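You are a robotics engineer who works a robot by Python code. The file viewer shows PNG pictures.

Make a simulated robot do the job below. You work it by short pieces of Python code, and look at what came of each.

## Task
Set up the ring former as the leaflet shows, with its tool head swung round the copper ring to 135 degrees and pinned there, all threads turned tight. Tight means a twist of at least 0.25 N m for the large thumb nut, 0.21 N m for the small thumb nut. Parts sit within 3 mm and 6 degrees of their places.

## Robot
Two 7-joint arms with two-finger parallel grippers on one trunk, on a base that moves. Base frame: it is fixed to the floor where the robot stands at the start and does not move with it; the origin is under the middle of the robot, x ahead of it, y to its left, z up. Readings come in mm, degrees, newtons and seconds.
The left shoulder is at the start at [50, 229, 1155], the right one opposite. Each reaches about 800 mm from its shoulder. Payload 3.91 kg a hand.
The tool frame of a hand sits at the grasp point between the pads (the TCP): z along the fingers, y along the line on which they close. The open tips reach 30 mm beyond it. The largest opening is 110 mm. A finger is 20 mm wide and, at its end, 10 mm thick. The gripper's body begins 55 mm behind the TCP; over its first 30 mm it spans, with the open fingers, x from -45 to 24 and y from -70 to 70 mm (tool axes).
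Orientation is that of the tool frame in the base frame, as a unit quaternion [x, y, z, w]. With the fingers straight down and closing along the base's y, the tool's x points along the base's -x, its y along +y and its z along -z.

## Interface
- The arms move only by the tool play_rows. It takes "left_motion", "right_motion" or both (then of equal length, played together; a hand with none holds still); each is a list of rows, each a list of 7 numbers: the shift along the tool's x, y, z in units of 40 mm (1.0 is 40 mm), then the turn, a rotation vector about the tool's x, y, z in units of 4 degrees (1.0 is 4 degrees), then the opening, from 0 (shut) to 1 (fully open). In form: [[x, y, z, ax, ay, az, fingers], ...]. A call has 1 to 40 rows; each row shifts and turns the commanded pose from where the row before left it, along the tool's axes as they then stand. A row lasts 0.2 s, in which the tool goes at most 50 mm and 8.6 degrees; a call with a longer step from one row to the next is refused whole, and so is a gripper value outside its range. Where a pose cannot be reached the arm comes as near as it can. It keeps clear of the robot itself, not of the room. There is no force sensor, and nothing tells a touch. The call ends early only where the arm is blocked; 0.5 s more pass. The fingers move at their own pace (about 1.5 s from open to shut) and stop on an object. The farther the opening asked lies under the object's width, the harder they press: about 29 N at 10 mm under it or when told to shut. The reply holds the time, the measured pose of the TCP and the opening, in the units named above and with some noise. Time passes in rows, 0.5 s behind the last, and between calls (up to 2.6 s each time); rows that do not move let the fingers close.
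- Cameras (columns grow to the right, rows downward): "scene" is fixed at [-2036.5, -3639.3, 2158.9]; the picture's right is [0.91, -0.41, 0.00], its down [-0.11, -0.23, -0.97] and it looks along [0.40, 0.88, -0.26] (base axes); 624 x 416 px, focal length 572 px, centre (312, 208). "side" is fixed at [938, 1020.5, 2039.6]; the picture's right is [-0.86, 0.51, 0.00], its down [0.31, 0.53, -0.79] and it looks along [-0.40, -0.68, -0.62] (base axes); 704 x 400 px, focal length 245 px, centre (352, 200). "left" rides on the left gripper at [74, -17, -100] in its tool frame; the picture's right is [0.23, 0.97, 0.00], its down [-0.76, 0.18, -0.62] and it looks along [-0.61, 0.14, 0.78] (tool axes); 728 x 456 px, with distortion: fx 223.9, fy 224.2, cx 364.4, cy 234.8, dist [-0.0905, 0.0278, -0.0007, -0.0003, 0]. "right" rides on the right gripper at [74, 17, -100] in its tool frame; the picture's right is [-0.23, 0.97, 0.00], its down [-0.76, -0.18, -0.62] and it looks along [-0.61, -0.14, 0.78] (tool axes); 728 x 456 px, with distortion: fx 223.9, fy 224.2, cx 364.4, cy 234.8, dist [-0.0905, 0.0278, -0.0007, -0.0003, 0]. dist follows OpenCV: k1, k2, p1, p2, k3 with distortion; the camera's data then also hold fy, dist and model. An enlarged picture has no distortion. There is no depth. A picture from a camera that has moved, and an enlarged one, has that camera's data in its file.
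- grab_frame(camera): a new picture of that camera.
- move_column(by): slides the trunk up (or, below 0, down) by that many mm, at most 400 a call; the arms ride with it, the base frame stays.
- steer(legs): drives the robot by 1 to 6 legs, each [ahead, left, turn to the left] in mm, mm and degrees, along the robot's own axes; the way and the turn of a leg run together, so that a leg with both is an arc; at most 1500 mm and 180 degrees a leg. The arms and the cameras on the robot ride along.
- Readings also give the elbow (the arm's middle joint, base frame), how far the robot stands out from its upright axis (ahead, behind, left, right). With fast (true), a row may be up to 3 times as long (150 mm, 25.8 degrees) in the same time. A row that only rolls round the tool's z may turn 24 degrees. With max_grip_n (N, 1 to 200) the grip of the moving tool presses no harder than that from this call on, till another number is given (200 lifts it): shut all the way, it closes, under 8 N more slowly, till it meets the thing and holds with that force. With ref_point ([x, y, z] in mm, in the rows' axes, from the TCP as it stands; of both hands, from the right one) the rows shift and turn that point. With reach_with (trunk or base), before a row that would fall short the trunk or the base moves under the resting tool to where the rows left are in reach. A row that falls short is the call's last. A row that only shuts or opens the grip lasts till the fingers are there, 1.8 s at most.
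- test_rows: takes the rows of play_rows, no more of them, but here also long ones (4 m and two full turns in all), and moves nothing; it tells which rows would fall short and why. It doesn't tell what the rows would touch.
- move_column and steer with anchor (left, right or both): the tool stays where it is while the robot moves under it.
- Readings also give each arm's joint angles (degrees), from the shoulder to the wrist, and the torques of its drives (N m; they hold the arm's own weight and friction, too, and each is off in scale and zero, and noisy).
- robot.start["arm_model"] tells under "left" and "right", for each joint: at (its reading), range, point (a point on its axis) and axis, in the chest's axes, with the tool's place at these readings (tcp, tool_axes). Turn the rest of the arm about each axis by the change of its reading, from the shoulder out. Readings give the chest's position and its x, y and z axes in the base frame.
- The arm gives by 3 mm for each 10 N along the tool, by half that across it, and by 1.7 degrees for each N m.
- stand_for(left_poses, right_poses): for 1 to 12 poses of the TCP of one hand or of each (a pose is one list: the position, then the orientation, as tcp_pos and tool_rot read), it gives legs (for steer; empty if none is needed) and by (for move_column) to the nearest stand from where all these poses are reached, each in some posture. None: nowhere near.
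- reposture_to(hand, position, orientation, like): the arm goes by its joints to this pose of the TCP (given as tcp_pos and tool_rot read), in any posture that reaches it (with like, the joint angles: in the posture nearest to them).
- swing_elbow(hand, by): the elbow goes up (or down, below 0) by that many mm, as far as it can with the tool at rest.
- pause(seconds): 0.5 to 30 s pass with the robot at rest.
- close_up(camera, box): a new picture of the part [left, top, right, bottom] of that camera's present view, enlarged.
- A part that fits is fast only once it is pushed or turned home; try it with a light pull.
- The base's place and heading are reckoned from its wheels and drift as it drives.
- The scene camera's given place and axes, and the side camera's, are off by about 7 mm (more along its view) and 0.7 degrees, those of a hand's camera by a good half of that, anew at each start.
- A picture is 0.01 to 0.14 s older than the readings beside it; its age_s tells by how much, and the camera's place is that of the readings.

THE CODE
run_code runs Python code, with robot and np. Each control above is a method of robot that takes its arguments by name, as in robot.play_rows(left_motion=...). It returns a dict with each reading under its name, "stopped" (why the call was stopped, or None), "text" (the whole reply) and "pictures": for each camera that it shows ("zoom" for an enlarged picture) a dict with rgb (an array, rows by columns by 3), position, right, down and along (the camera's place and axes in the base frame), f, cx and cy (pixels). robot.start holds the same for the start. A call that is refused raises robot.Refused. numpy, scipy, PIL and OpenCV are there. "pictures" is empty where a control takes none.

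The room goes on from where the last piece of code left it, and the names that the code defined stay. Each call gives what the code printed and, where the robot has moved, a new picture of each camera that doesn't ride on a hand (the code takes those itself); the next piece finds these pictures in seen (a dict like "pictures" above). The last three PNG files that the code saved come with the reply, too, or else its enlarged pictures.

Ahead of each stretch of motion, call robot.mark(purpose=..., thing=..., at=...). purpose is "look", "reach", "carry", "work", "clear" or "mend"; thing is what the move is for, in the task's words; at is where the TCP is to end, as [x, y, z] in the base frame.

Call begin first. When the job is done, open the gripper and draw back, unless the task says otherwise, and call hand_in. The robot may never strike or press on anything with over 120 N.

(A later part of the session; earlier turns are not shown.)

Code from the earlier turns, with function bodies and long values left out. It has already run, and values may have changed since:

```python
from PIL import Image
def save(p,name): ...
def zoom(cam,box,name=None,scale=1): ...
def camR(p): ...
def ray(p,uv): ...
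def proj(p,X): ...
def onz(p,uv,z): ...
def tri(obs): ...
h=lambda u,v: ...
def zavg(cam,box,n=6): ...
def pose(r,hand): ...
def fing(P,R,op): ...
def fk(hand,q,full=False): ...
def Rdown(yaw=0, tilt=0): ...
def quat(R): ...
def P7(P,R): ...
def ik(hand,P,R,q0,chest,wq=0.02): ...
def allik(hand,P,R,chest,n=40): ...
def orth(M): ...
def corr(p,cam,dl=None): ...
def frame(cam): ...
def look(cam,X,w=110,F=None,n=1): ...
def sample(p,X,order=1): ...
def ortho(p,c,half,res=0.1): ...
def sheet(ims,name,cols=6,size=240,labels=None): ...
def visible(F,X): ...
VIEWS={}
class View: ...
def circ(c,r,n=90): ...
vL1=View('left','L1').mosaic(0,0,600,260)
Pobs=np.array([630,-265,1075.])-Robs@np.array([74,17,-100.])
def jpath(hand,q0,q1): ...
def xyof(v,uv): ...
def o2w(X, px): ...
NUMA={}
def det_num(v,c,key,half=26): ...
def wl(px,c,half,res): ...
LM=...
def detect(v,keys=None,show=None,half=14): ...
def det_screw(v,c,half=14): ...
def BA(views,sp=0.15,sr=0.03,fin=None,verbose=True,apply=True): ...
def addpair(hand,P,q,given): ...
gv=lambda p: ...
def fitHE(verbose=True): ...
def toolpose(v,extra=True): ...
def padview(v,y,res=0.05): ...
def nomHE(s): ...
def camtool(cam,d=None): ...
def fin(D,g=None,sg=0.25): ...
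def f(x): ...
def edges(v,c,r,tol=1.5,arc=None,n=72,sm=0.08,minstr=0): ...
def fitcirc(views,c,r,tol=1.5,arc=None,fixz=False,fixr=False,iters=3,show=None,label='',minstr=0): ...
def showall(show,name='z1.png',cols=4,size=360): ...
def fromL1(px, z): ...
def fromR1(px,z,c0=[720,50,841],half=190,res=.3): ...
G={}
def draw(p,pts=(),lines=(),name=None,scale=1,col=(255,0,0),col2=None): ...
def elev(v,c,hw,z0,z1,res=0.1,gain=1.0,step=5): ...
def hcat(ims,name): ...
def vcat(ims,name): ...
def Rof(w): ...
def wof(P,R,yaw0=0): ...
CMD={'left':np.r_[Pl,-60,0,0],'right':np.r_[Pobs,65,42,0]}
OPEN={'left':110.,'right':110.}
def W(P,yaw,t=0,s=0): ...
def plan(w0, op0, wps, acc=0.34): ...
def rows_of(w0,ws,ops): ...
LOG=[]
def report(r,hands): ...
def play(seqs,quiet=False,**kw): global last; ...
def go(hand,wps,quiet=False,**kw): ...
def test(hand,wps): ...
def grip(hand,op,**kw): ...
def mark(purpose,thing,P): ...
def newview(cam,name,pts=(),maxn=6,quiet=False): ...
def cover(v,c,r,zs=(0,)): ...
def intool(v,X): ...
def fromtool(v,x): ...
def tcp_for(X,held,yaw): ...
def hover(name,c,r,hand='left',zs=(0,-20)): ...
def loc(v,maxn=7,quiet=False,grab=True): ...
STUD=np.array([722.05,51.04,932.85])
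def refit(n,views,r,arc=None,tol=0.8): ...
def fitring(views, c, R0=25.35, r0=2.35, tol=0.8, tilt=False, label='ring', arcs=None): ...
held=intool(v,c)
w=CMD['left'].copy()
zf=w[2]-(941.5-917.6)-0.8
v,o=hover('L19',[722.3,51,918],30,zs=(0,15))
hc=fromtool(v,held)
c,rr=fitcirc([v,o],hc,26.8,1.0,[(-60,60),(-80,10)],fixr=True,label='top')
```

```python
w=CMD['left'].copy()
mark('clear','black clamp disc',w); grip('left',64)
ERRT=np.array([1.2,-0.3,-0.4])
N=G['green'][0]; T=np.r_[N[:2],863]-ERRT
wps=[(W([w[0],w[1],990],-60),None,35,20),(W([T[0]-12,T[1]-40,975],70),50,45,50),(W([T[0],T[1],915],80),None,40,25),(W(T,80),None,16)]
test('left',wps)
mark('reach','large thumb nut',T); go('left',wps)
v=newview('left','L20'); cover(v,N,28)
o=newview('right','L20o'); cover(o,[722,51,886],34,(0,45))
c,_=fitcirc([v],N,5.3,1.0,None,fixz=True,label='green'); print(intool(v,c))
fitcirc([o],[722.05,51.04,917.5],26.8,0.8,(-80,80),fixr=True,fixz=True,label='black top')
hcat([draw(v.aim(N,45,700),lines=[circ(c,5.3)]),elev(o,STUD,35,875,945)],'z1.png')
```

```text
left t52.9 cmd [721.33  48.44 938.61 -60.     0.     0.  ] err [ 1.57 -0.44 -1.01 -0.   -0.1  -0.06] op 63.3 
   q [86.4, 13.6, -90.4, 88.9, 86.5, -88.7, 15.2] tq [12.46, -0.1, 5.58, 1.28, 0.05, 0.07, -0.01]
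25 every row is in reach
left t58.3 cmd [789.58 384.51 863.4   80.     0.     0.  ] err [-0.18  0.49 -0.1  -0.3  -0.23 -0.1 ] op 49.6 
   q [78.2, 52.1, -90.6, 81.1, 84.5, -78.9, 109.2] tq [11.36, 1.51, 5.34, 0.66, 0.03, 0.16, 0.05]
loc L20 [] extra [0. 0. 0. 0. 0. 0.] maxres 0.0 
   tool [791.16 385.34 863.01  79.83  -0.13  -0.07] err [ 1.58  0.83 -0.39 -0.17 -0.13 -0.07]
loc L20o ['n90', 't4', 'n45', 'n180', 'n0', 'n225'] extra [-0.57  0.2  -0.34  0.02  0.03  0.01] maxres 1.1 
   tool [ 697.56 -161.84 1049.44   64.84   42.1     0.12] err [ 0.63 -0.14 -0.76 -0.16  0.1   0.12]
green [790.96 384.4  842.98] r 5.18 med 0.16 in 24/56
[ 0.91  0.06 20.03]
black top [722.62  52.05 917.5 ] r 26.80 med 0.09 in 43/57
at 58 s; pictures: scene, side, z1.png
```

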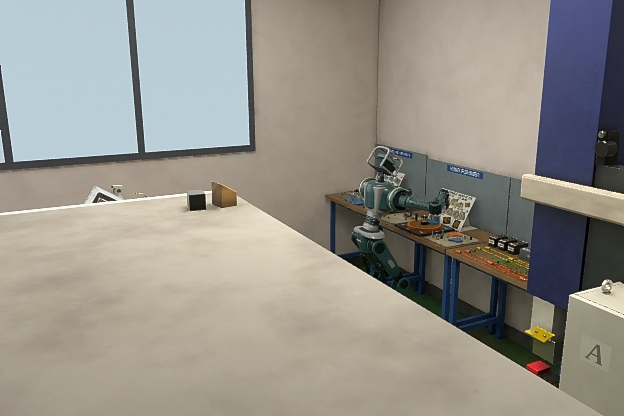

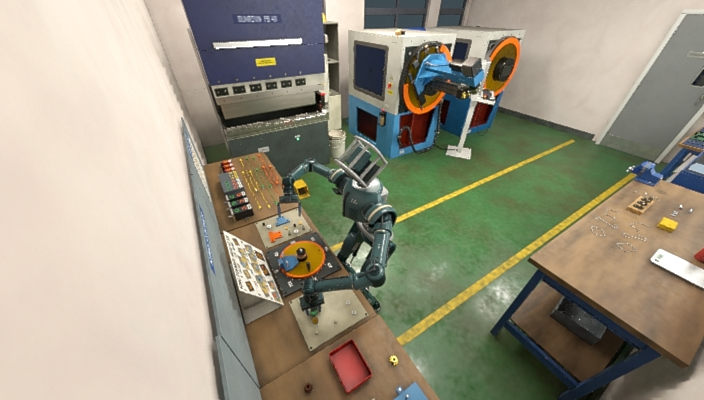

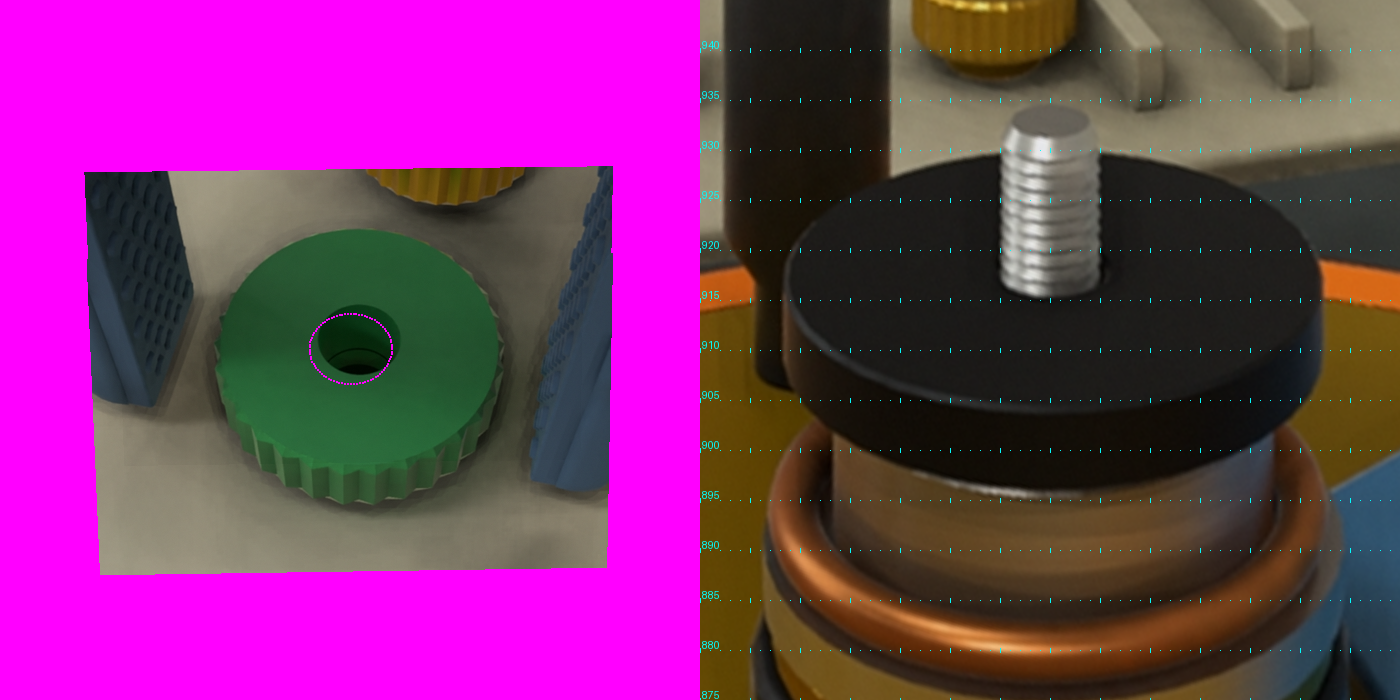

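```python
grip('left',0,max_grip_n=18)
v=newview('left','L21',quiet=True); cover(v,N,24)
c,_=fitcirc([v],N+[1,1,0],5.3,2.0,None,fixz=True,label='green',iters=4); c,_=fitcirc([v],c,5.3,0.6,None,fixr=True,label='green free z'); 
c,_=fitcirc([v],np.r_[c[:2],843],5.3,1.0,None,fixz=True,label='green'); held=intool(v,c); print(held)
ERRS=np.array([1.2,0.3,-0.5])
T=tcp_for([STUD[0],STUD[1],933+16+4],held,92)-ERRS; w=CMD['left']
wps=[(W([w[0],w[1],960],80),None,30,45),(W([w[0]-25,w[1]-110,998],84),None,45,60),(W([T[0],T[1],998],92),None,45,22),(W(T,92),None,12)]
test('left',wps)
mark('carry','large thumb nut',T); go('left',wps)
v,o=hover('L22',[722.3,51,953],24,zs=(0,-30))
hc=fromtool(v,held); print('pred',hc)
c,rr=fitcirc([v,o],hc,5.3,1.0,None,fixr=True,label='top'); print(intool(v,c))
hcat([draw(v.aim([722.05,51,945],36,700),lines=[circ(c,5.3),circ(STUD,4,30)],pts=[c]),elev(o,STUD,35,900,970)],'z1.png')
```

```text
left t59.3 cmd [789.58 384.51 863.4   80.     0.     0.  ] err [-0.18  0.49 -0.2  -0.3  -0.23 -0.1 ] op 36.3 
   q [78.2, 52.1, -90.6, 81.1, 84.5, -78.9, 109.2] tq [11.62, 1.96, 5.31, 1.15, 0.06, 0.05, 0.02]
green [791.33 386.11 842.98] r 5.35 med 0.00 in 72/72
green free z [791.34 385.39 844.13] r 5.30 med 0.00 in 72/72
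green [791.33 386.1  843.  ] r 5.35 med 0.00 in 72/72
[-0.8   0.01 19.92]
15 every row is in reach
left t62.7 cmd [720.88  49.94 973.42  92.     0.     0.  ] err [ 0.42 -1.14 -0.52 -0.22  0.16 -0.16] op 36.2 
   q [90.5, 13.7, -89.1, 89.7, 90.4, -91.2, 167.7] tq [12.68, 0.86, 5.91, 0.75, -0.02, 0.13, -0.03]
loc L22 ['n135', 'n180'] extra [ 1.08 -0.4   0.43 -0.    0.02 -0.01] maxres 0.4 
   tool [721.51  49.13 971.57  91.92   0.2   -0.01] err [ 0.63 -0.8  -1.84 -0.08  0.2  -0.01]
loc L22o ['n90', 't4', 'n45', 'n180', 'n0', 'n225'] extra [-0.47  0.19 -0.33  0.01  0.02  0.01] maxres 0.7 
   tool [ 697.49 -161.88 1049.35   64.83   42.1     0.13] err [ 0.57 -0.18 -0.85 -0.17  0.1   0.13]
pred [721.48  50.01 951.66]
top [721.5   49.73 952.2 ] r 5.30 med 0.07 in 132/144
[-0.53  0.   19.38]
at 63 s; pictures: scene, side, z1.png
```

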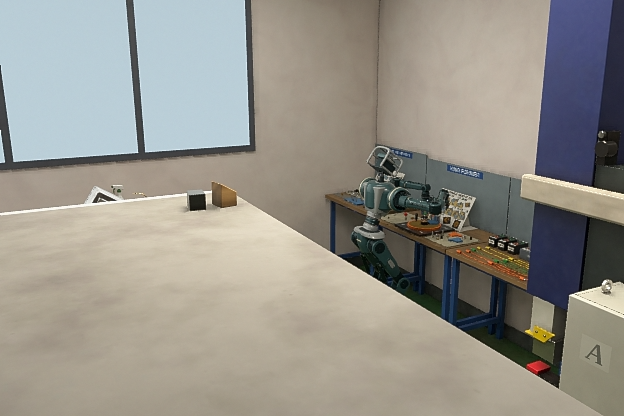

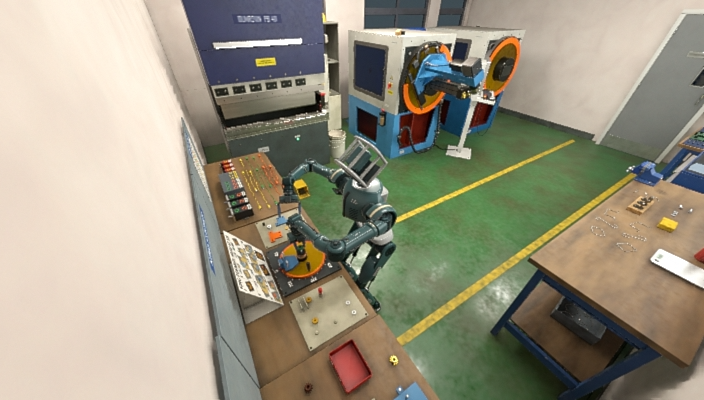

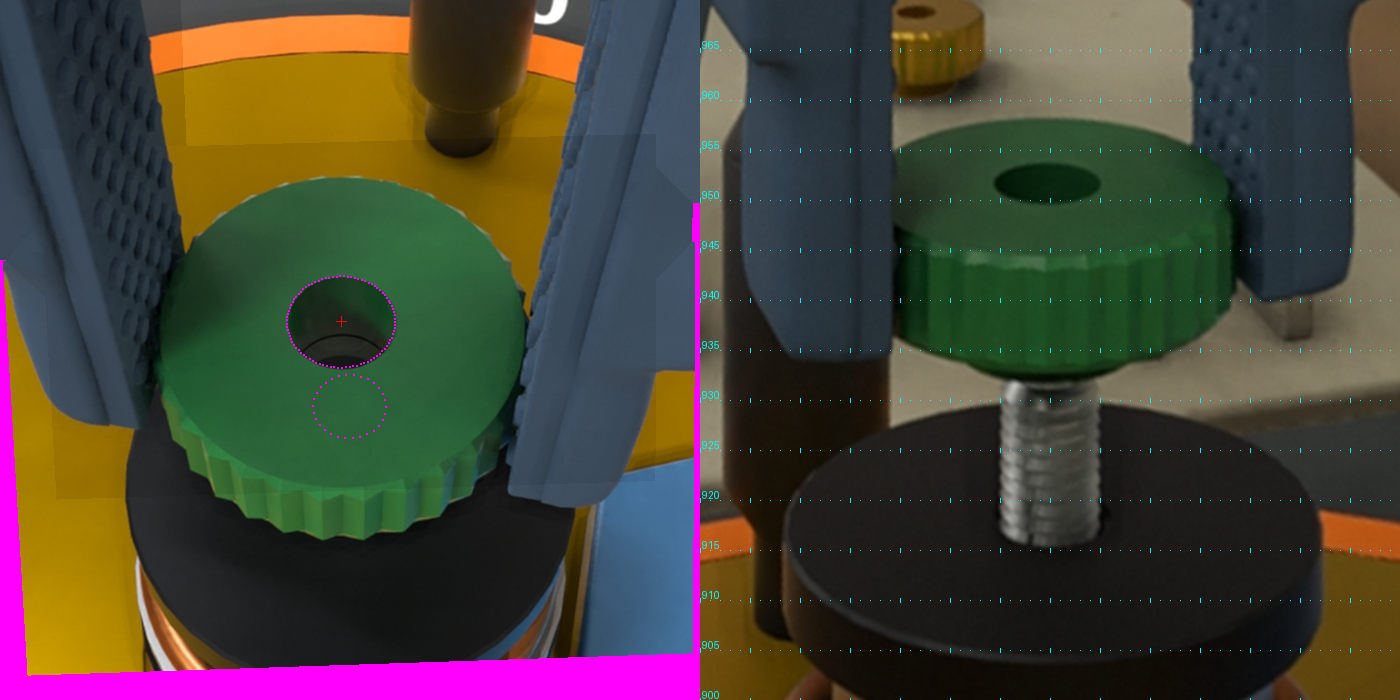

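```python
held=intool(v,[721.5,49.8,952.0])
w=CMD['left'].copy(); w[:2]+=[0.35,0.8]
mark('carry','large thumb nut',[w[0],w[1],w[2]-8])
go('left',[(w+[0,0,-1,0,0,0],None,2,0.5),(w+[0,0,-8.5,0,0,0],None,2.2)])
def nutlook(name,held,rh=5.3,stud=None,hand='left',z0=900,z1=970):
    stud=STUD if stud is None else stud
    v=newview(hand,name); hc=fromtool(v,held); cover(v,hc,22)
    o=newview('right' if hand=='left' else 'left',name+'o',maxn=4,quiet=True); cover(o,hc,22,(0,-25))
    print('pred',hc)
    try:
        c,rr=fitcirc([v,o],hc,rh,1.2,None,fixr=True,label='top'); print('in tool',intool(v,c))
    except Exception as e: c=hc; print(e)
    hcat([draw(v.aim(np.r_[stud[:2],hc[2]],30,700),lines=[circ(c,rh),circ(stud,rh-1.3,30)],pts=[c]),elev(o,stud,35,z0,z1)],'z1.png')
    return v,o,c
v,o,c=nutlook('L23',held)
```

```text
left t63.8 cmd [721.23  50.74 964.92  92.     0.     0.  ] err [ 0.97 -1.54 -0.22 -0.22  0.16 -0.  ] op 36.2 
   q [89.7, 13.9, -89.5, 89.5, 89.7, -90.6, 167.4] tq [12.27, 0.9, 5.62, 1.08, 0.02, 0.1, 0.04]
loc L23 ['n135', 'n180'] extra [-0.26 -0.9  -0.47 -0.    0.02 -0.02] maxres 0.4 
   tool [722.52  50.04 964.37  91.86   0.29  -0.06] err [ 1.29 -0.7  -0.55 -0.14  0.29 -0.06]
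pred [722.53  50.74 944.8 ]
top [722.51  50.88 944.56] r 5.30 med 0.05 in 139/144
in tool [-0.74  0.01 19.81]
at 64 s; pictures: scene, side, z1.png
```

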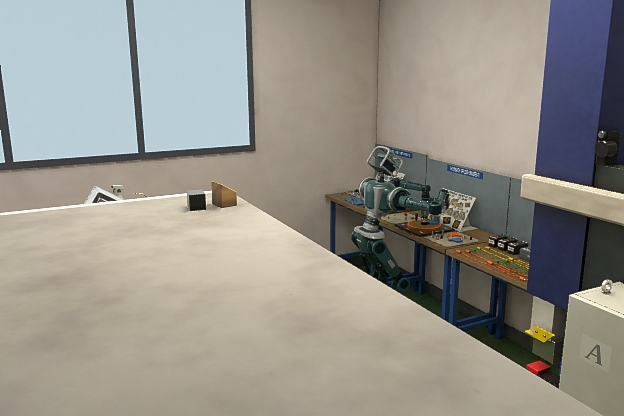

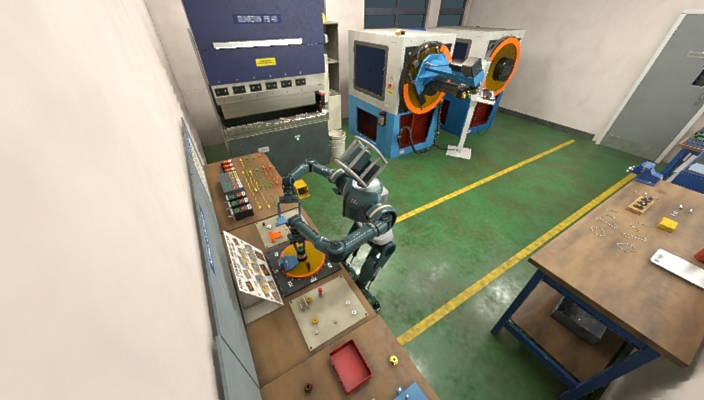

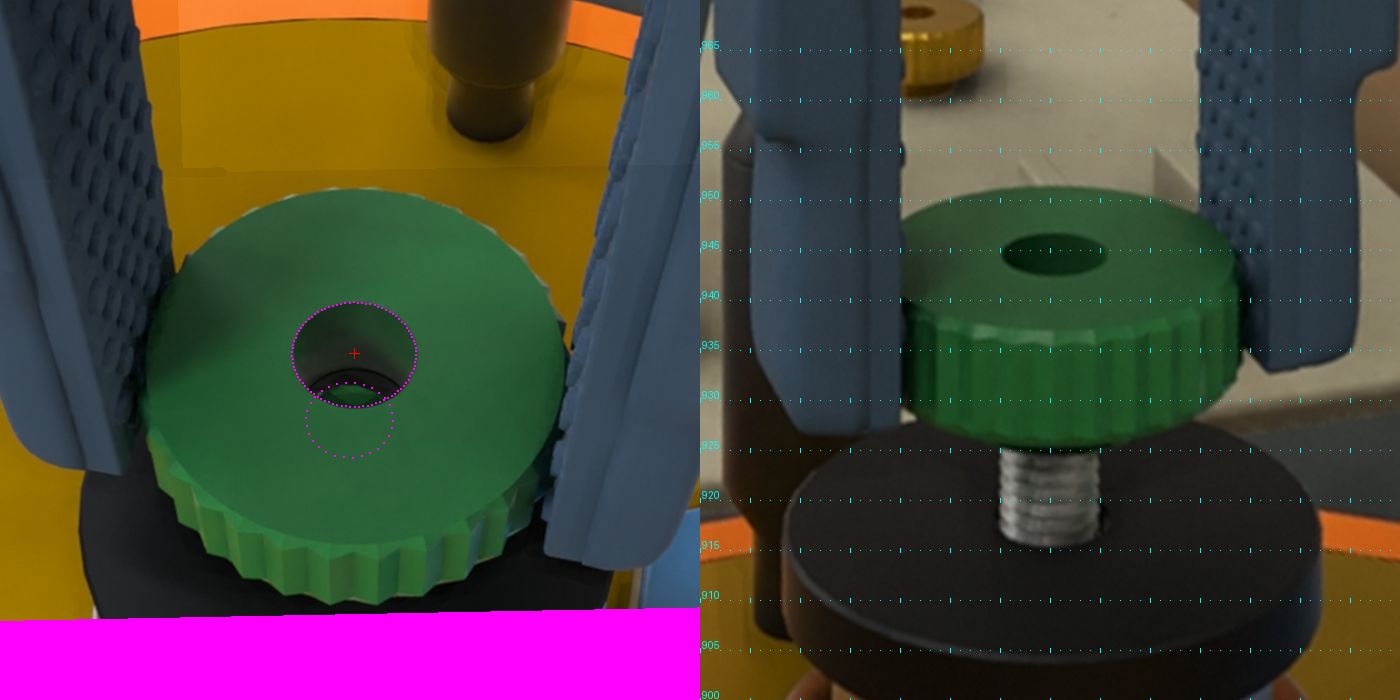

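```python
w=CMD['left'].copy(); w[:3]+=[-0.35,0.1,-4.5]
go('left',[(w,None,2.0)])
v,o,c=nutlook('L24',held)
```

```text
left t64.6 cmd [720.88  50.84 960.42  92.     0.     0.  ] err [ 0.12 -0.84  0.28 -0.22  0.16 -0.  ] op 36.3 
   q [89.3, 13.9, -89.8, 89.6, 89.3, -90.2, 167.5] tq [11.59, 0.86, 5.41, 0.24, -0.11, 0.16, -0.04]
loc L24 ['n135', 'n0', 'n180'] extra [-0.67  9.06 -6.72  0.16 -0.04 -1.7 ] maxres 30.2 
   tool [722.29  54.55 970.48  93.16   0.31  -1.19] err [ 1.41  3.71 10.07  1.16  0.31 -1.19]
pred [722.67  55.28 950.91]
top [722.64  55.46 950.59] r 5.30 med 0.07 in 98/129
in tool [-0.78  0.02 19.9 ]
at 65 s; pictures: scene, side, z1.png
```

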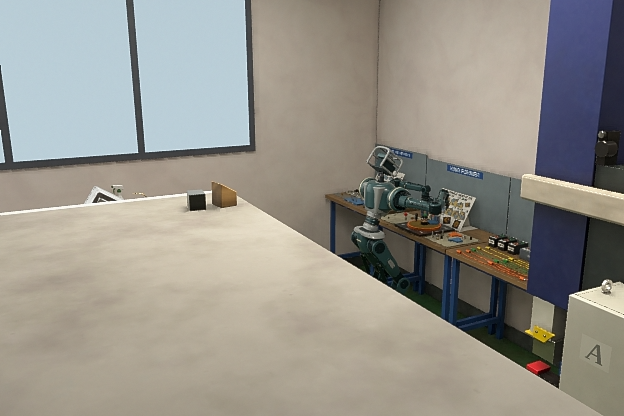

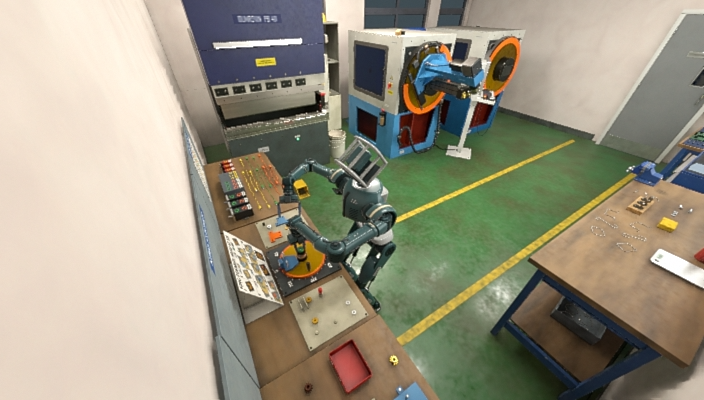

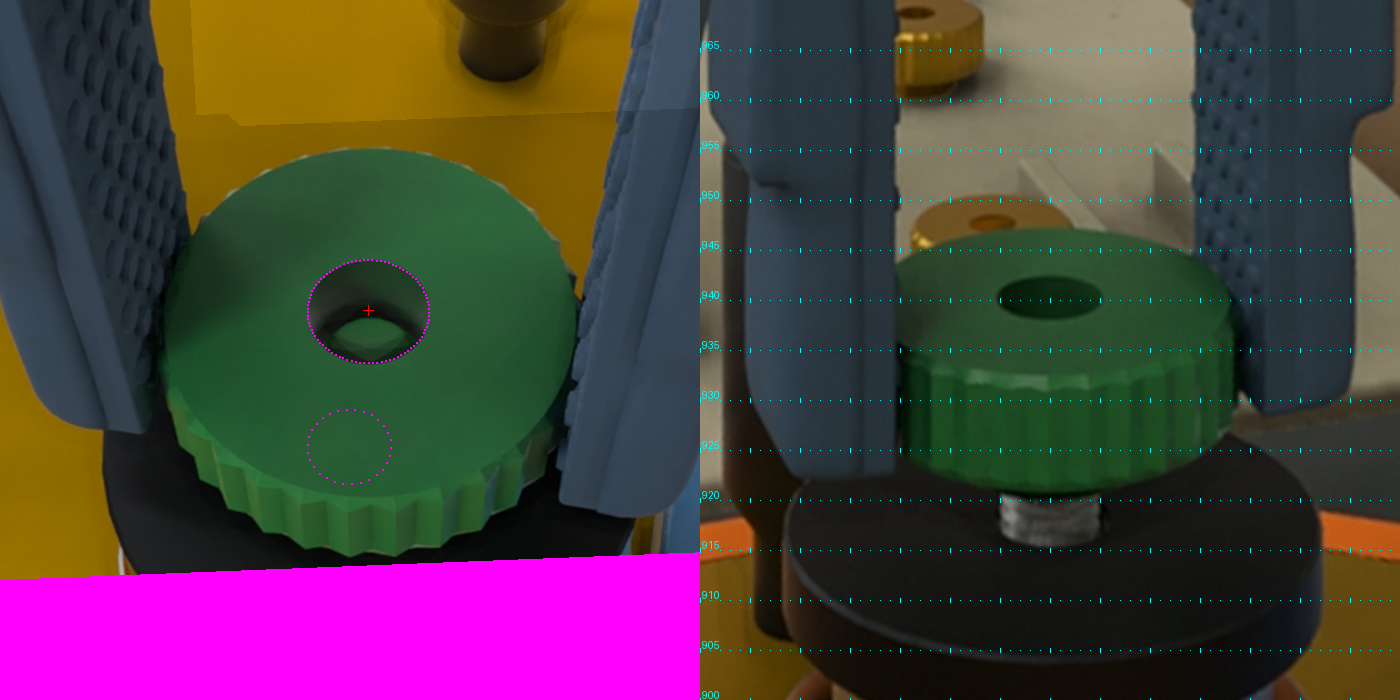

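```python
det_num(vL1,LM['n0'],'x'); NUMA['n0']=det_num.last; print(NUMA['n0'])
v.obs.pop('n0'); loc(v,grab=False); print(fromtool(v,held))
w=CMD['left'].copy(); w[:3]+=[0,0,-2.5]
go('left',[(w,None,2.0)])
v,o,c=nutlook('L25',held)
```

```text
(array([13. , 19.1]), np.float64(152.73))
loc L24 ['n135', 'n180'] extra [ 0.76 -0.97 -1.28  0.    0.02 -0.01] maxres 0.3 
   tool [721.8   50.1  960.15  91.88   0.22  -0.09] err [ 0.91 -0.74 -0.26 -0.12  0.22 -0.09]
[721.81  50.77 940.58]
left t65.2 cmd [720.88  50.84 957.92  92.     0.     0.  ] err [ 0.02 -0.84  2.78 -0.22  0.16 -0.  ] op 36.2 
   q [89.2, 13.9, -89.8, 89.6, 89.2, -90.2, 167.5] tq [9.89, -0.06, 3.78, 0.39, -0.28, 0.23, 0.03]
loc L25 ['n135', 'n180'] extra [ 0.83 -0.94 -1.26  0.01  0.02 -0.01] maxres 0.2 
   tool [721.73  50.09 960.14  91.9    0.21  -0.11] err [ 0.84 -0.74  2.22 -0.1   0.21 -0.11]
pred [721.75  50.76 940.56]
top [721.85  50.72 940.44] r 5.30 med 0.06 in 127/143
in tool [-0.55 -0.11 19.7 ]
at 65 s; pictures: scene, side, z1.png
```

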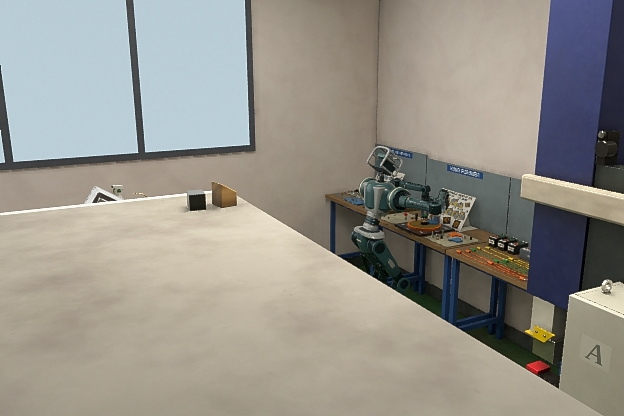

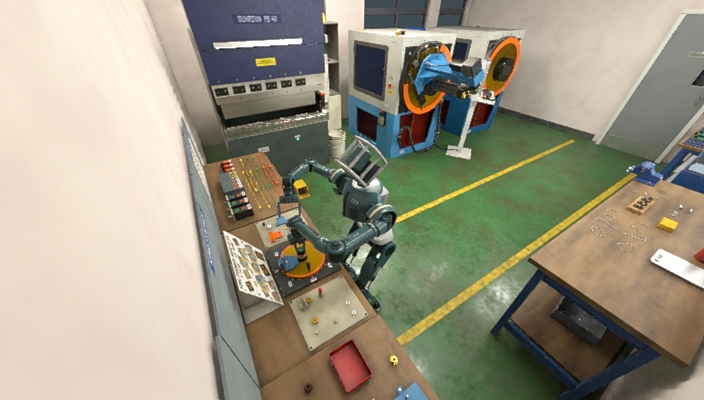

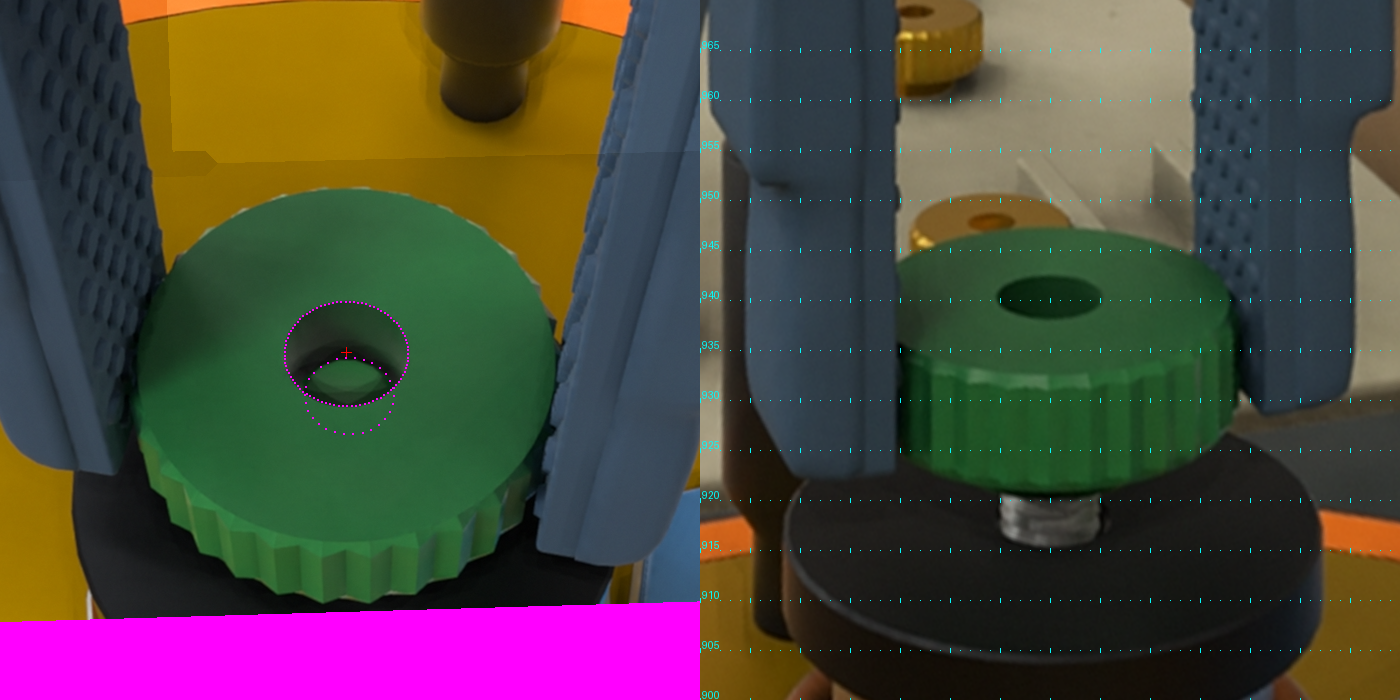

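```python
def turnrows(w0,off,dyaw,dz=0,step=23.9,ease=True):
    n=int(np.ceil(abs(dyaw)/step)); 
    if ease and abs(dyaw)>60:
        n=int(np.ceil(abs(dyaw)/step+0.8)); wt=np.ones(n); wt[0]=0.6; wt[-1]=0.6
    else: wt=np.ones(n)
    s=np.cumsum(wt)/wt.sum(); off=np.r_[off[:2],0]; c=w0[:3]+Rof(w0)@off; ws=[]
    for t in s:
        w=w0.copy(); w[3]+=dyaw*t; w[:3]=c-Rof(w)@off+[0,0,dz*t]; ws.append(w)
    return ws
def turn(hand,off,dyaw,dz=0,step=23.9,op=None,ease=True,**kw):
    ws=turnrows(CMD[hand],np.array(off,float),dyaw,dz,step,ease); ops=[OPEN[hand] if op is None else op]*len(ws)
    try: return play({hand:(ws,ops)},**kw)
    except robot.Refused as e:
        print('refused:',e); return play({hand:(ws,ops)},fast=True,**kw)
mark('work','large thumb nut',CMD['left'])
r=turn('left',[-0.65,0],-334,-0.3)
held=np.array([-0.65,0,19.7])
v,o,c=nutlook('L26',held)
```

```text
left t68.7 cmd [ 721.17   50.91  957.62 -242.      0.      0.  ] err [ 0.33 -0.01  1.58 -0.26 -0.06  0.1 ] op 36.2 
   q [89.7, 14.0, -90.7, 89.6, 89.8, -89.2, -166.9] tq [11.29, 0.21, 4.85, 0.78, -0.07, 0.0, -0.07]
loc L26 ['n135', 'n180', 'n225', 't1', 's2'] extra [-0.72  0.87 -0.61 -0.07 -0.02 -0.11] maxres 2.2 
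   tool [ 722.51   50.54  959.13 -242.31    0.      0.07] err [ 1.34 -0.37  1.52 -0.31  0.    0.07]
pred [722.18  51.11 939.43]
top [722.01  51.38 938.66] r 5.30 med 0.08 in 99/143
in tool [-0.97  0.02 20.48]
at 69 s; pictures: scene, side, z1.png
```

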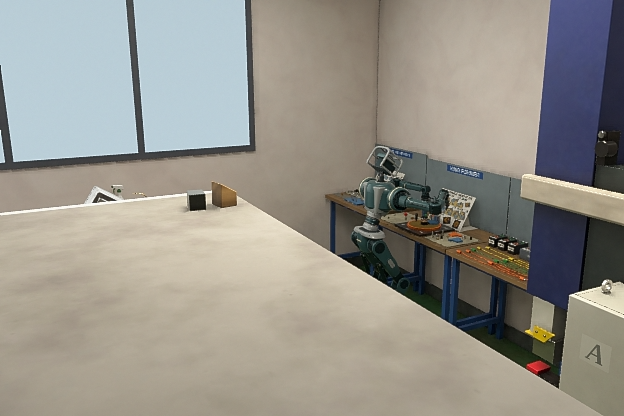

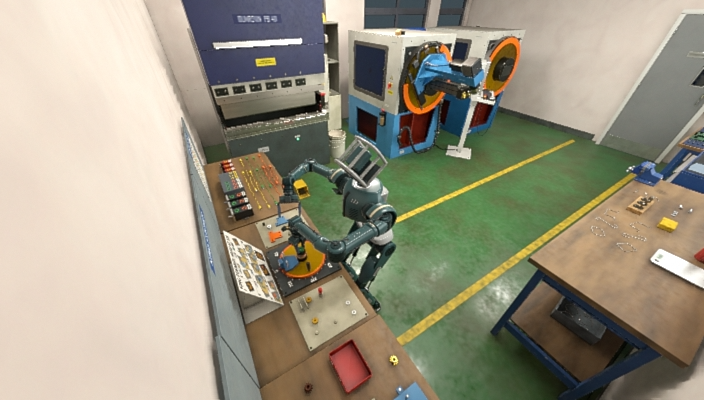

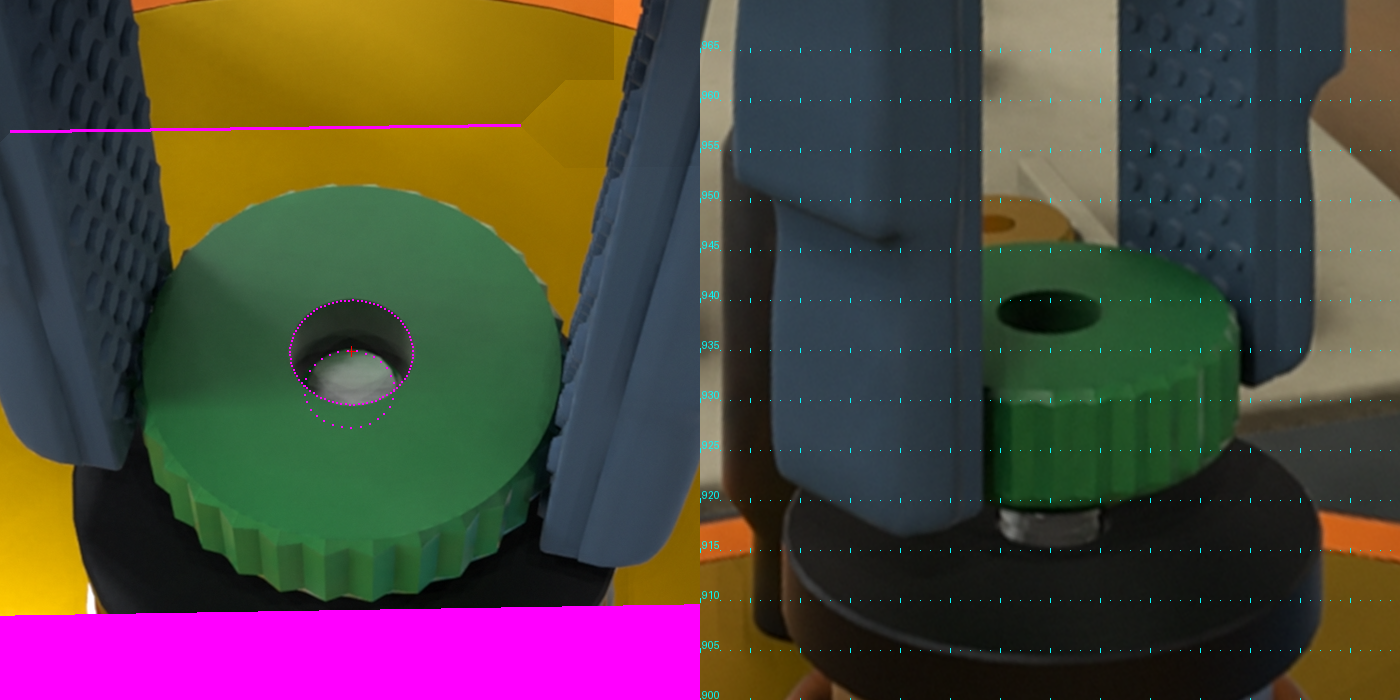

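```python
def stroke(hand,off,back,fwd,pitch,opn,**kw):
    w0=CMD[hand].copy(); off=np.array(off,float)
    a=turnrows(w0,off,back); b=turnrows(a[-1],off,-fwd,-pitch*fwd/360)
    ws=[w0]+a+[a[-1],a[-1]]+b; ops=[opn]*(1+len(a))+[opn,0]+[0]*len(b)
    return play({hand:(ws,ops)},**kw)
def nutz(name,stud,z,rh,cam='right'):
    o=newview(cam,name,maxn=4,quiet=True); cover(o,np.r_[stud[:2],z],22,(0,-20))
    return o
for i in range(2):
    r=stroke('left',[-0.65,0],334,334,1.5,47,max_grip_n=14)
v,o,c=nutlook('L27',np.array([-0.65,0,18.5]))
```

```text
left t76.8 cmd [ 721.17   50.91  956.23 -242.      0.      0.  ] err [ 2.23 -0.01  0.77 -0.01  0.29  0.18] op 36.3 
   q [89.0, 13.9, -90.2, 89.4, 89.2, -89.6, -166.8] tq [12.26, 0.58, 5.77, 0.79, -0.51, 0.61, -0.08]
left t85.0 cmd [ 721.17   50.91  954.83 -242.      0.      0.  ] err [ 1.13 -1.01  0.27 -0.26  0.12 -0.2 ] op 36.7 
   q [90.1, 13.9, -91.5, 89.7, 89.9, -88.6, -166.5] tq [13.1, 0.57, 5.92, 0.71, -0.16, 0.21, 0.03]
loc L27 ['n135', 'n180', 't1', 's2'] extra [ 0.92  1.54  0.55 -0.03  0.01 -0.07] maxres 1.3 
   tool [ 722.11   50.12  954.53 -242.14   -0.02   -0.27] err [ 0.94 -0.79 -0.31 -0.14 -0.02 -0.27]
pred [721.88  50.73 936.03]
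top [721.9   51.05 936.07] r 5.30 med 0.10 in 89/141
in tool [-0.92 -0.16 18.46]
at 85 s; pictures: scene, side, z1.png
```

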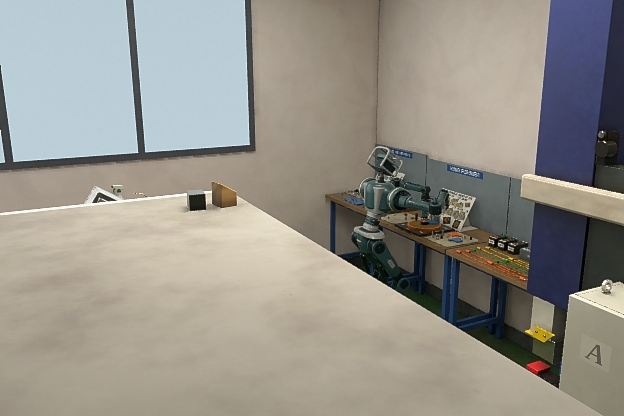

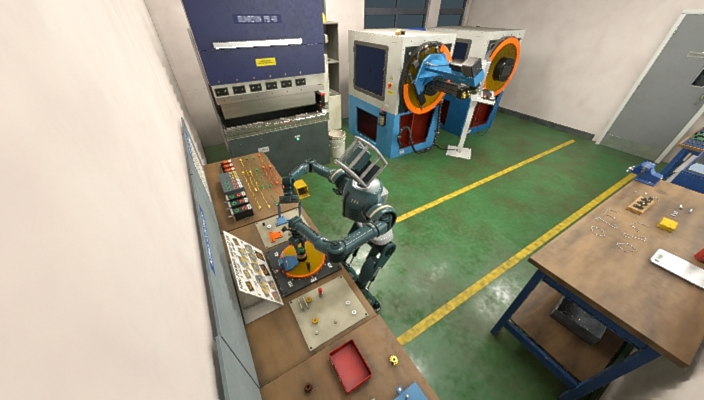

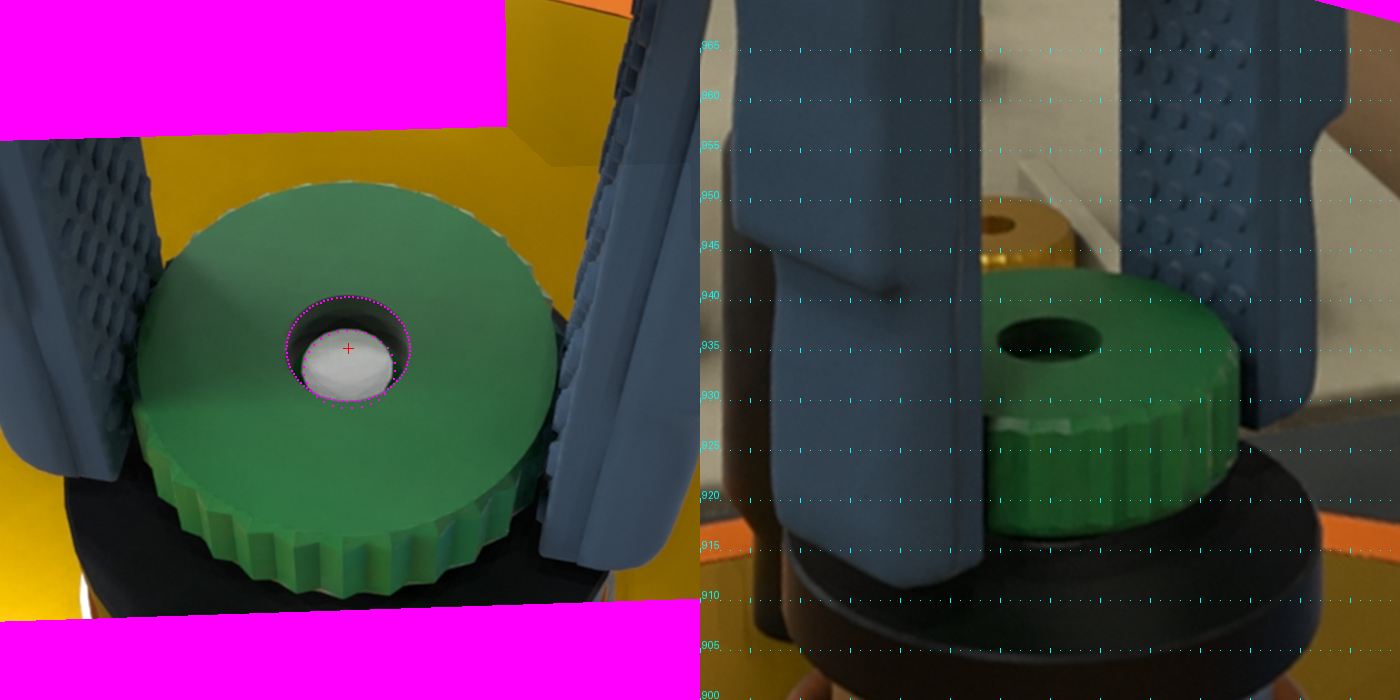

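```python
r=stroke('left',[-0.75,0],334,334,1.5,47,max_grip_n=14)
v,o,c=nutlook('L28',np.array([-0.75,0,18.5]))
```

```text
left t93.1 cmd [ 721.17   50.91  953.44 -242.      0.      0.  ] err [ 0.13 -0.41  0.16 -0.1   0.45  0.14] op 37.0 
   q [89.0, 13.7, -91.3, 89.2, 89.2, -88.8, -166.8] tq [12.02, -0.03, 5.15, 0.76, -0.44, 0.46, -0.04]
loc L28 ['n135', 'n180', 't1', 's2'] extra [ 0.49 -0.04 -0.01  0.   -0.02 -0.09] maxres 0.8 
   tool [ 722.41   50.29  953.23 -242.02    0.33    0.03] err [ 1.25 -0.62 -0.22 -0.02  0.33  0.03]
pred [722.    51.04 934.73]
top [722.    51.04 934.72] r 5.30 med 0.06 in 110/137
in tool [-0.74  0.   18.51]
at 93 s; pictures: scene, side, z1.png
```

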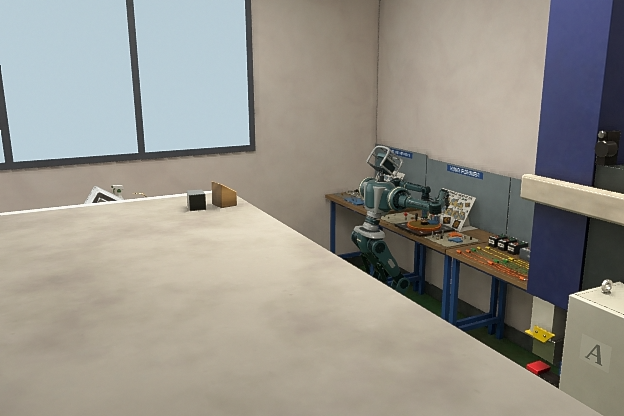

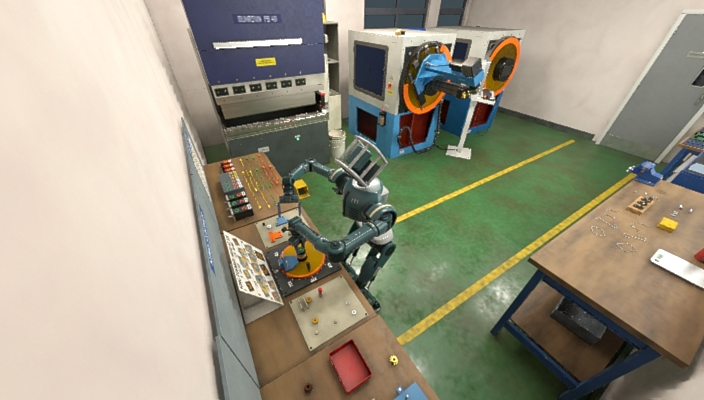

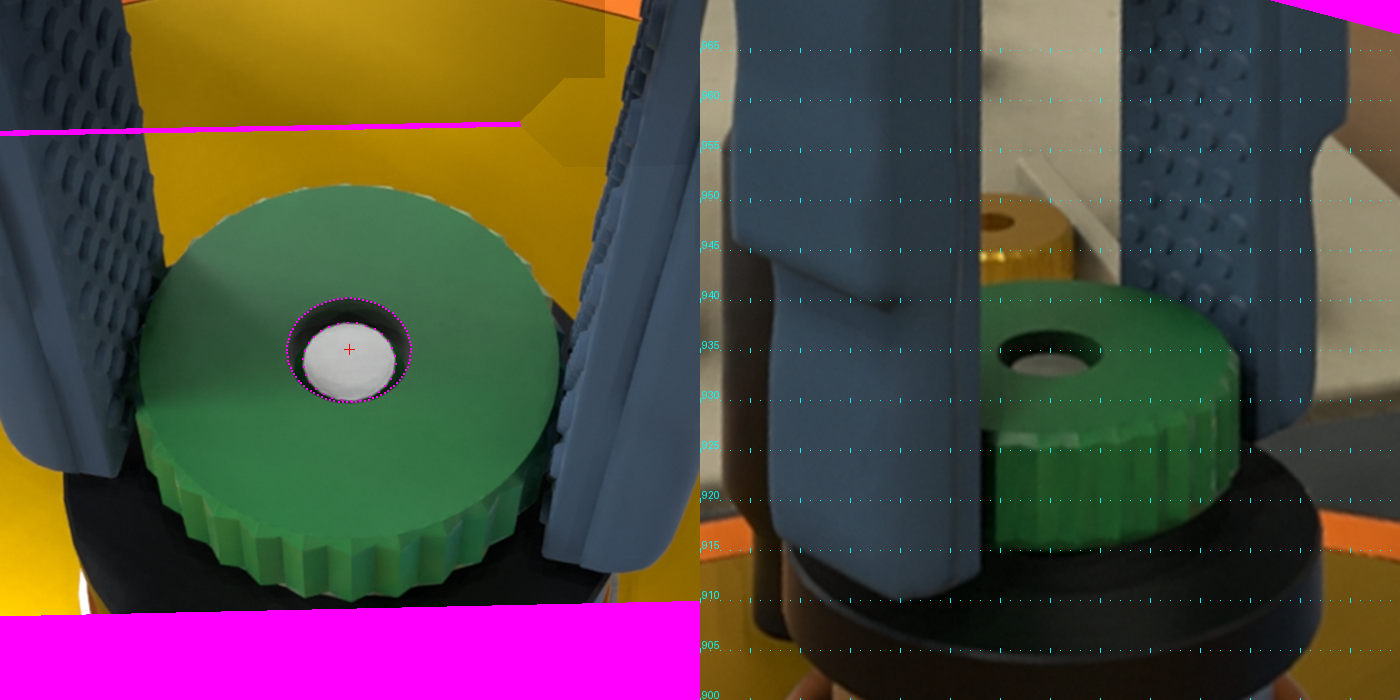

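```python
def snug(hand,off,pitch,target,maxdeg,step=20,jmin=-168,sign=-1):
    tot=0
    while tot<maxdeg:
        r=turn(hand,off,-step,-pitch*step/360,ease=False,quiet=True); tot+=step
        P,R=pose(r,hand); e=wof(P,R,CMD[hand][3])-CMD[hand]; tq=r[hand+'_joint torques'][6]; q7=r[hand+'_joint angles'][6]
        print('yaw %.0f'%CMD[hand][3],'tq7',tq,'yawerr %.2f'%e[3],'q7',q7,'op',r[hand+'_opening'],'e',e[:3])
        if abs(tq)>=target or abs(q7)+step>170 and q7*sign>0: break
    return r
r=stroke('left',[-0.75,0],300,120,1.5,47,max_grip_n=14)
if abs(r['left_joint torques'][6])<0.15: r=snug('left',[-0.75,0],1.5,0.17,170,step=22)
```

```text
left t99.1 cmd [720.46  52.24 952.94 -62.     0.     0.  ] err [ 0.54 -1.24  0.36 -0.01 -0.1  -0.06] op 36.0 
   q [89.5, 14.1, -91.0, 89.8, 89.5, -88.9, 13.6] tq [12.29, -0.02, 5.53, 0.57, -0.04, -0.09, -0.13]
yaw -84 tq7 -0.43 yawerr 0.49 q7 -8.0 op 37.1 e [ 1.46 -3.02  0.15]
at 100 s; pictures: scene, side
```

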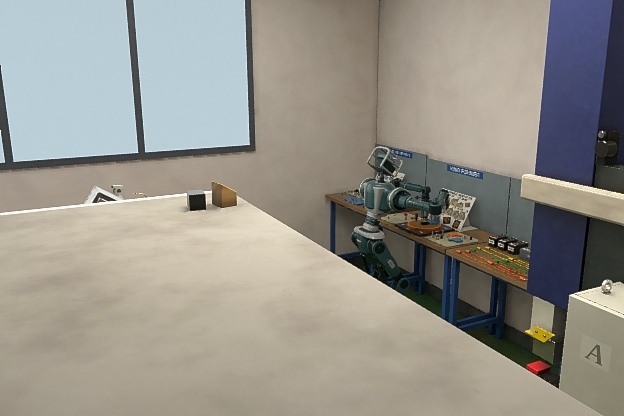

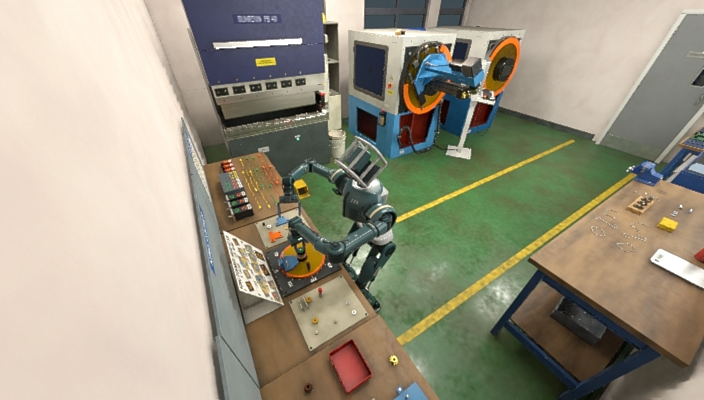

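```python
v,o,c=nutlook('L29',np.array([-0.75,0,18.7]))
def knurl(v,c,r0,r1,nteeth=None):
    t=np.radians(np.arange(0,360,0.25)); rr=np.linspace(r0,r1,8)
    X=np.zeros((len(t),len(rr),3)); X[...,0]=c[0]+np.cos(t)[:,None]*rr; X[...,1]=c[1]+np.sin(t)[:,None]*rr; X[...,2]=c[2]
    return v.samp(X)
Image.fromarray(v.ortho(c,24,0.05)[0]).save('z2.png')
```

```text
loc L29 ['n180', 'n135'] extra [ 0.27 -0.72  0.69  0.01  0.01  0.  ] maxres 0.2 
   tool [722.34  49.74 952.66 -83.37   0.09  -0.22] err [ 1.6  -2.58 -0.19  0.63  0.09 -0.22]
pred [722.36  48.96 933.96]
top [722.57  49.35 933.19] r 5.30 med 0.16 in 36/77
in tool [-0.39  0.26 19.46]
at 100 s; pictures: z1.png, z2.png
```

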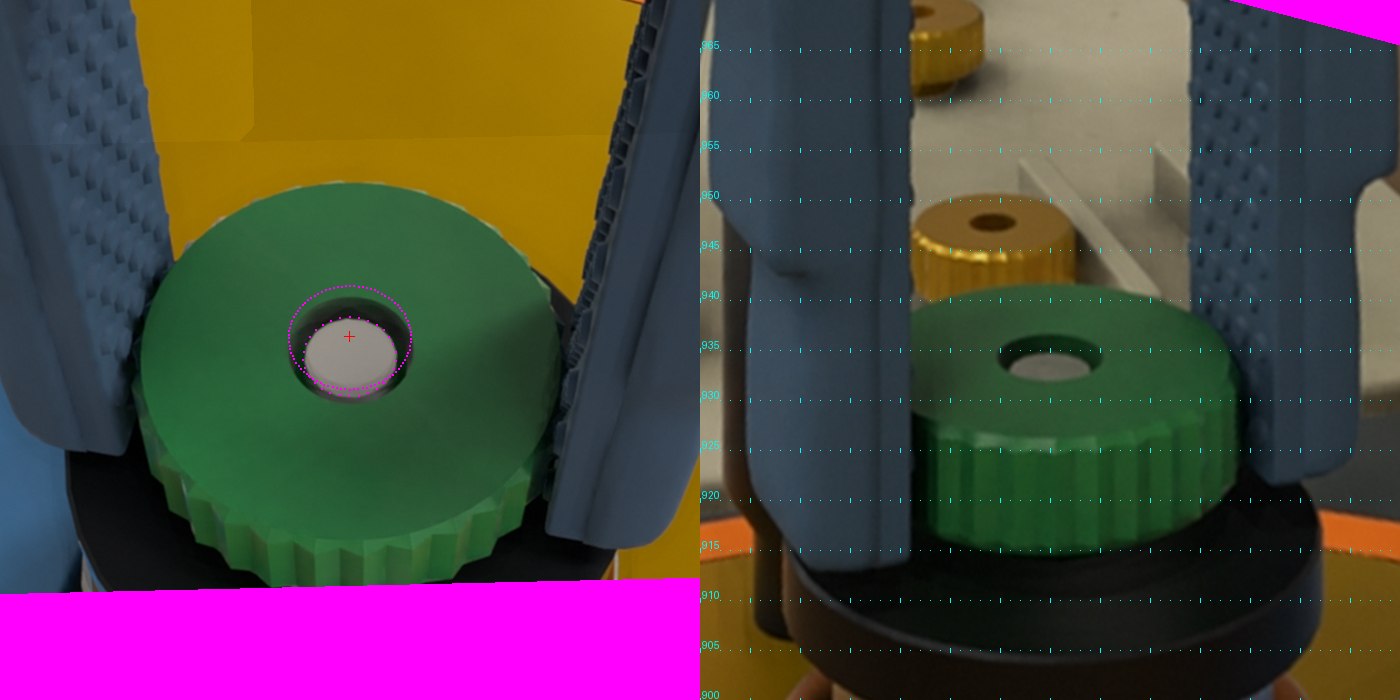

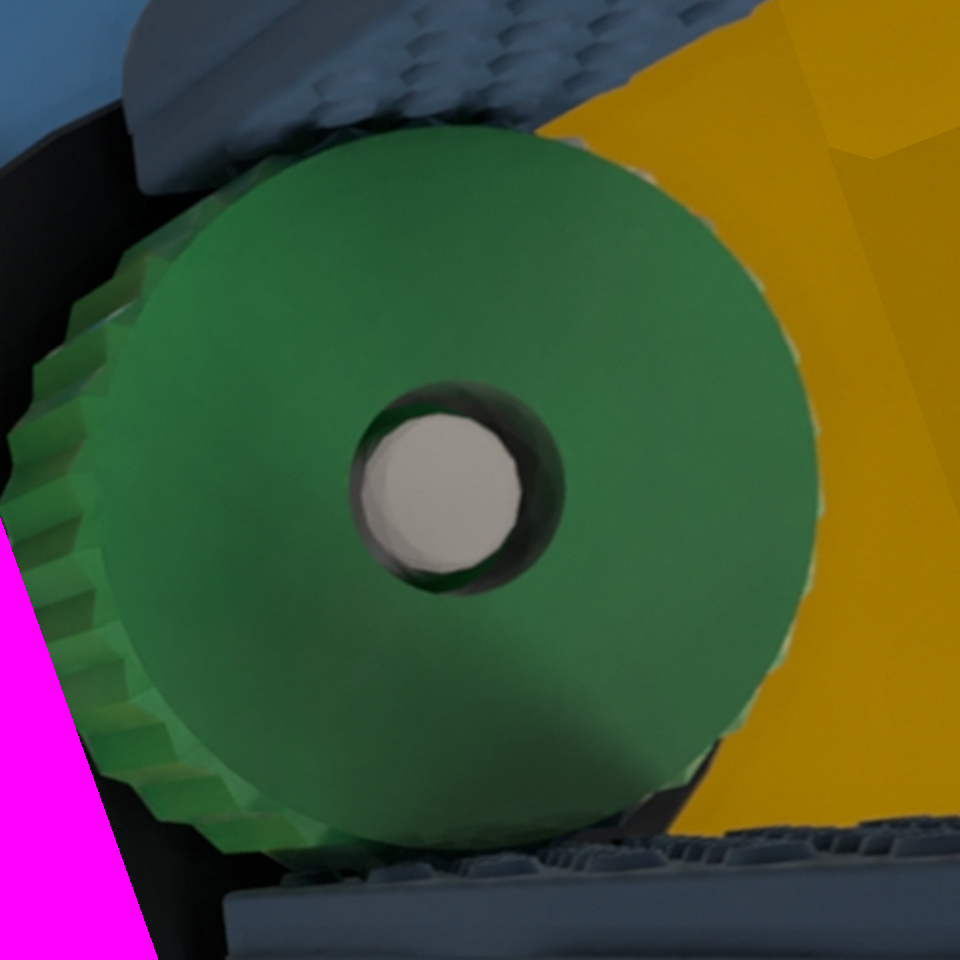

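```python
w=CMD['left'].copy(); w2=w.copy(); w2[:2]+=[-0.2,-0.9]; w3=w2.copy(); w3[3]-=3; w4=w2.copy(); w4[3]-=6
r=play({'left':([w,w2,w3,w4],[0,0,0,0])},max_grip_n=18)
```

```text
left t101.0 cmd [720.54  51.42 952.85 -90.     0.     0.  ] err [ 1.46 -2.12  0.25  0.65  0.16 -0.16] op 37.0 
   q [89.1, 13.9, -91.1, 89.4, 89.4, -88.6, -14.0] tq [12.7, -0.23, 5.47, 0.58, 0.08, -0.19, -0.33]
at 101 s; pictures: scene, side
```

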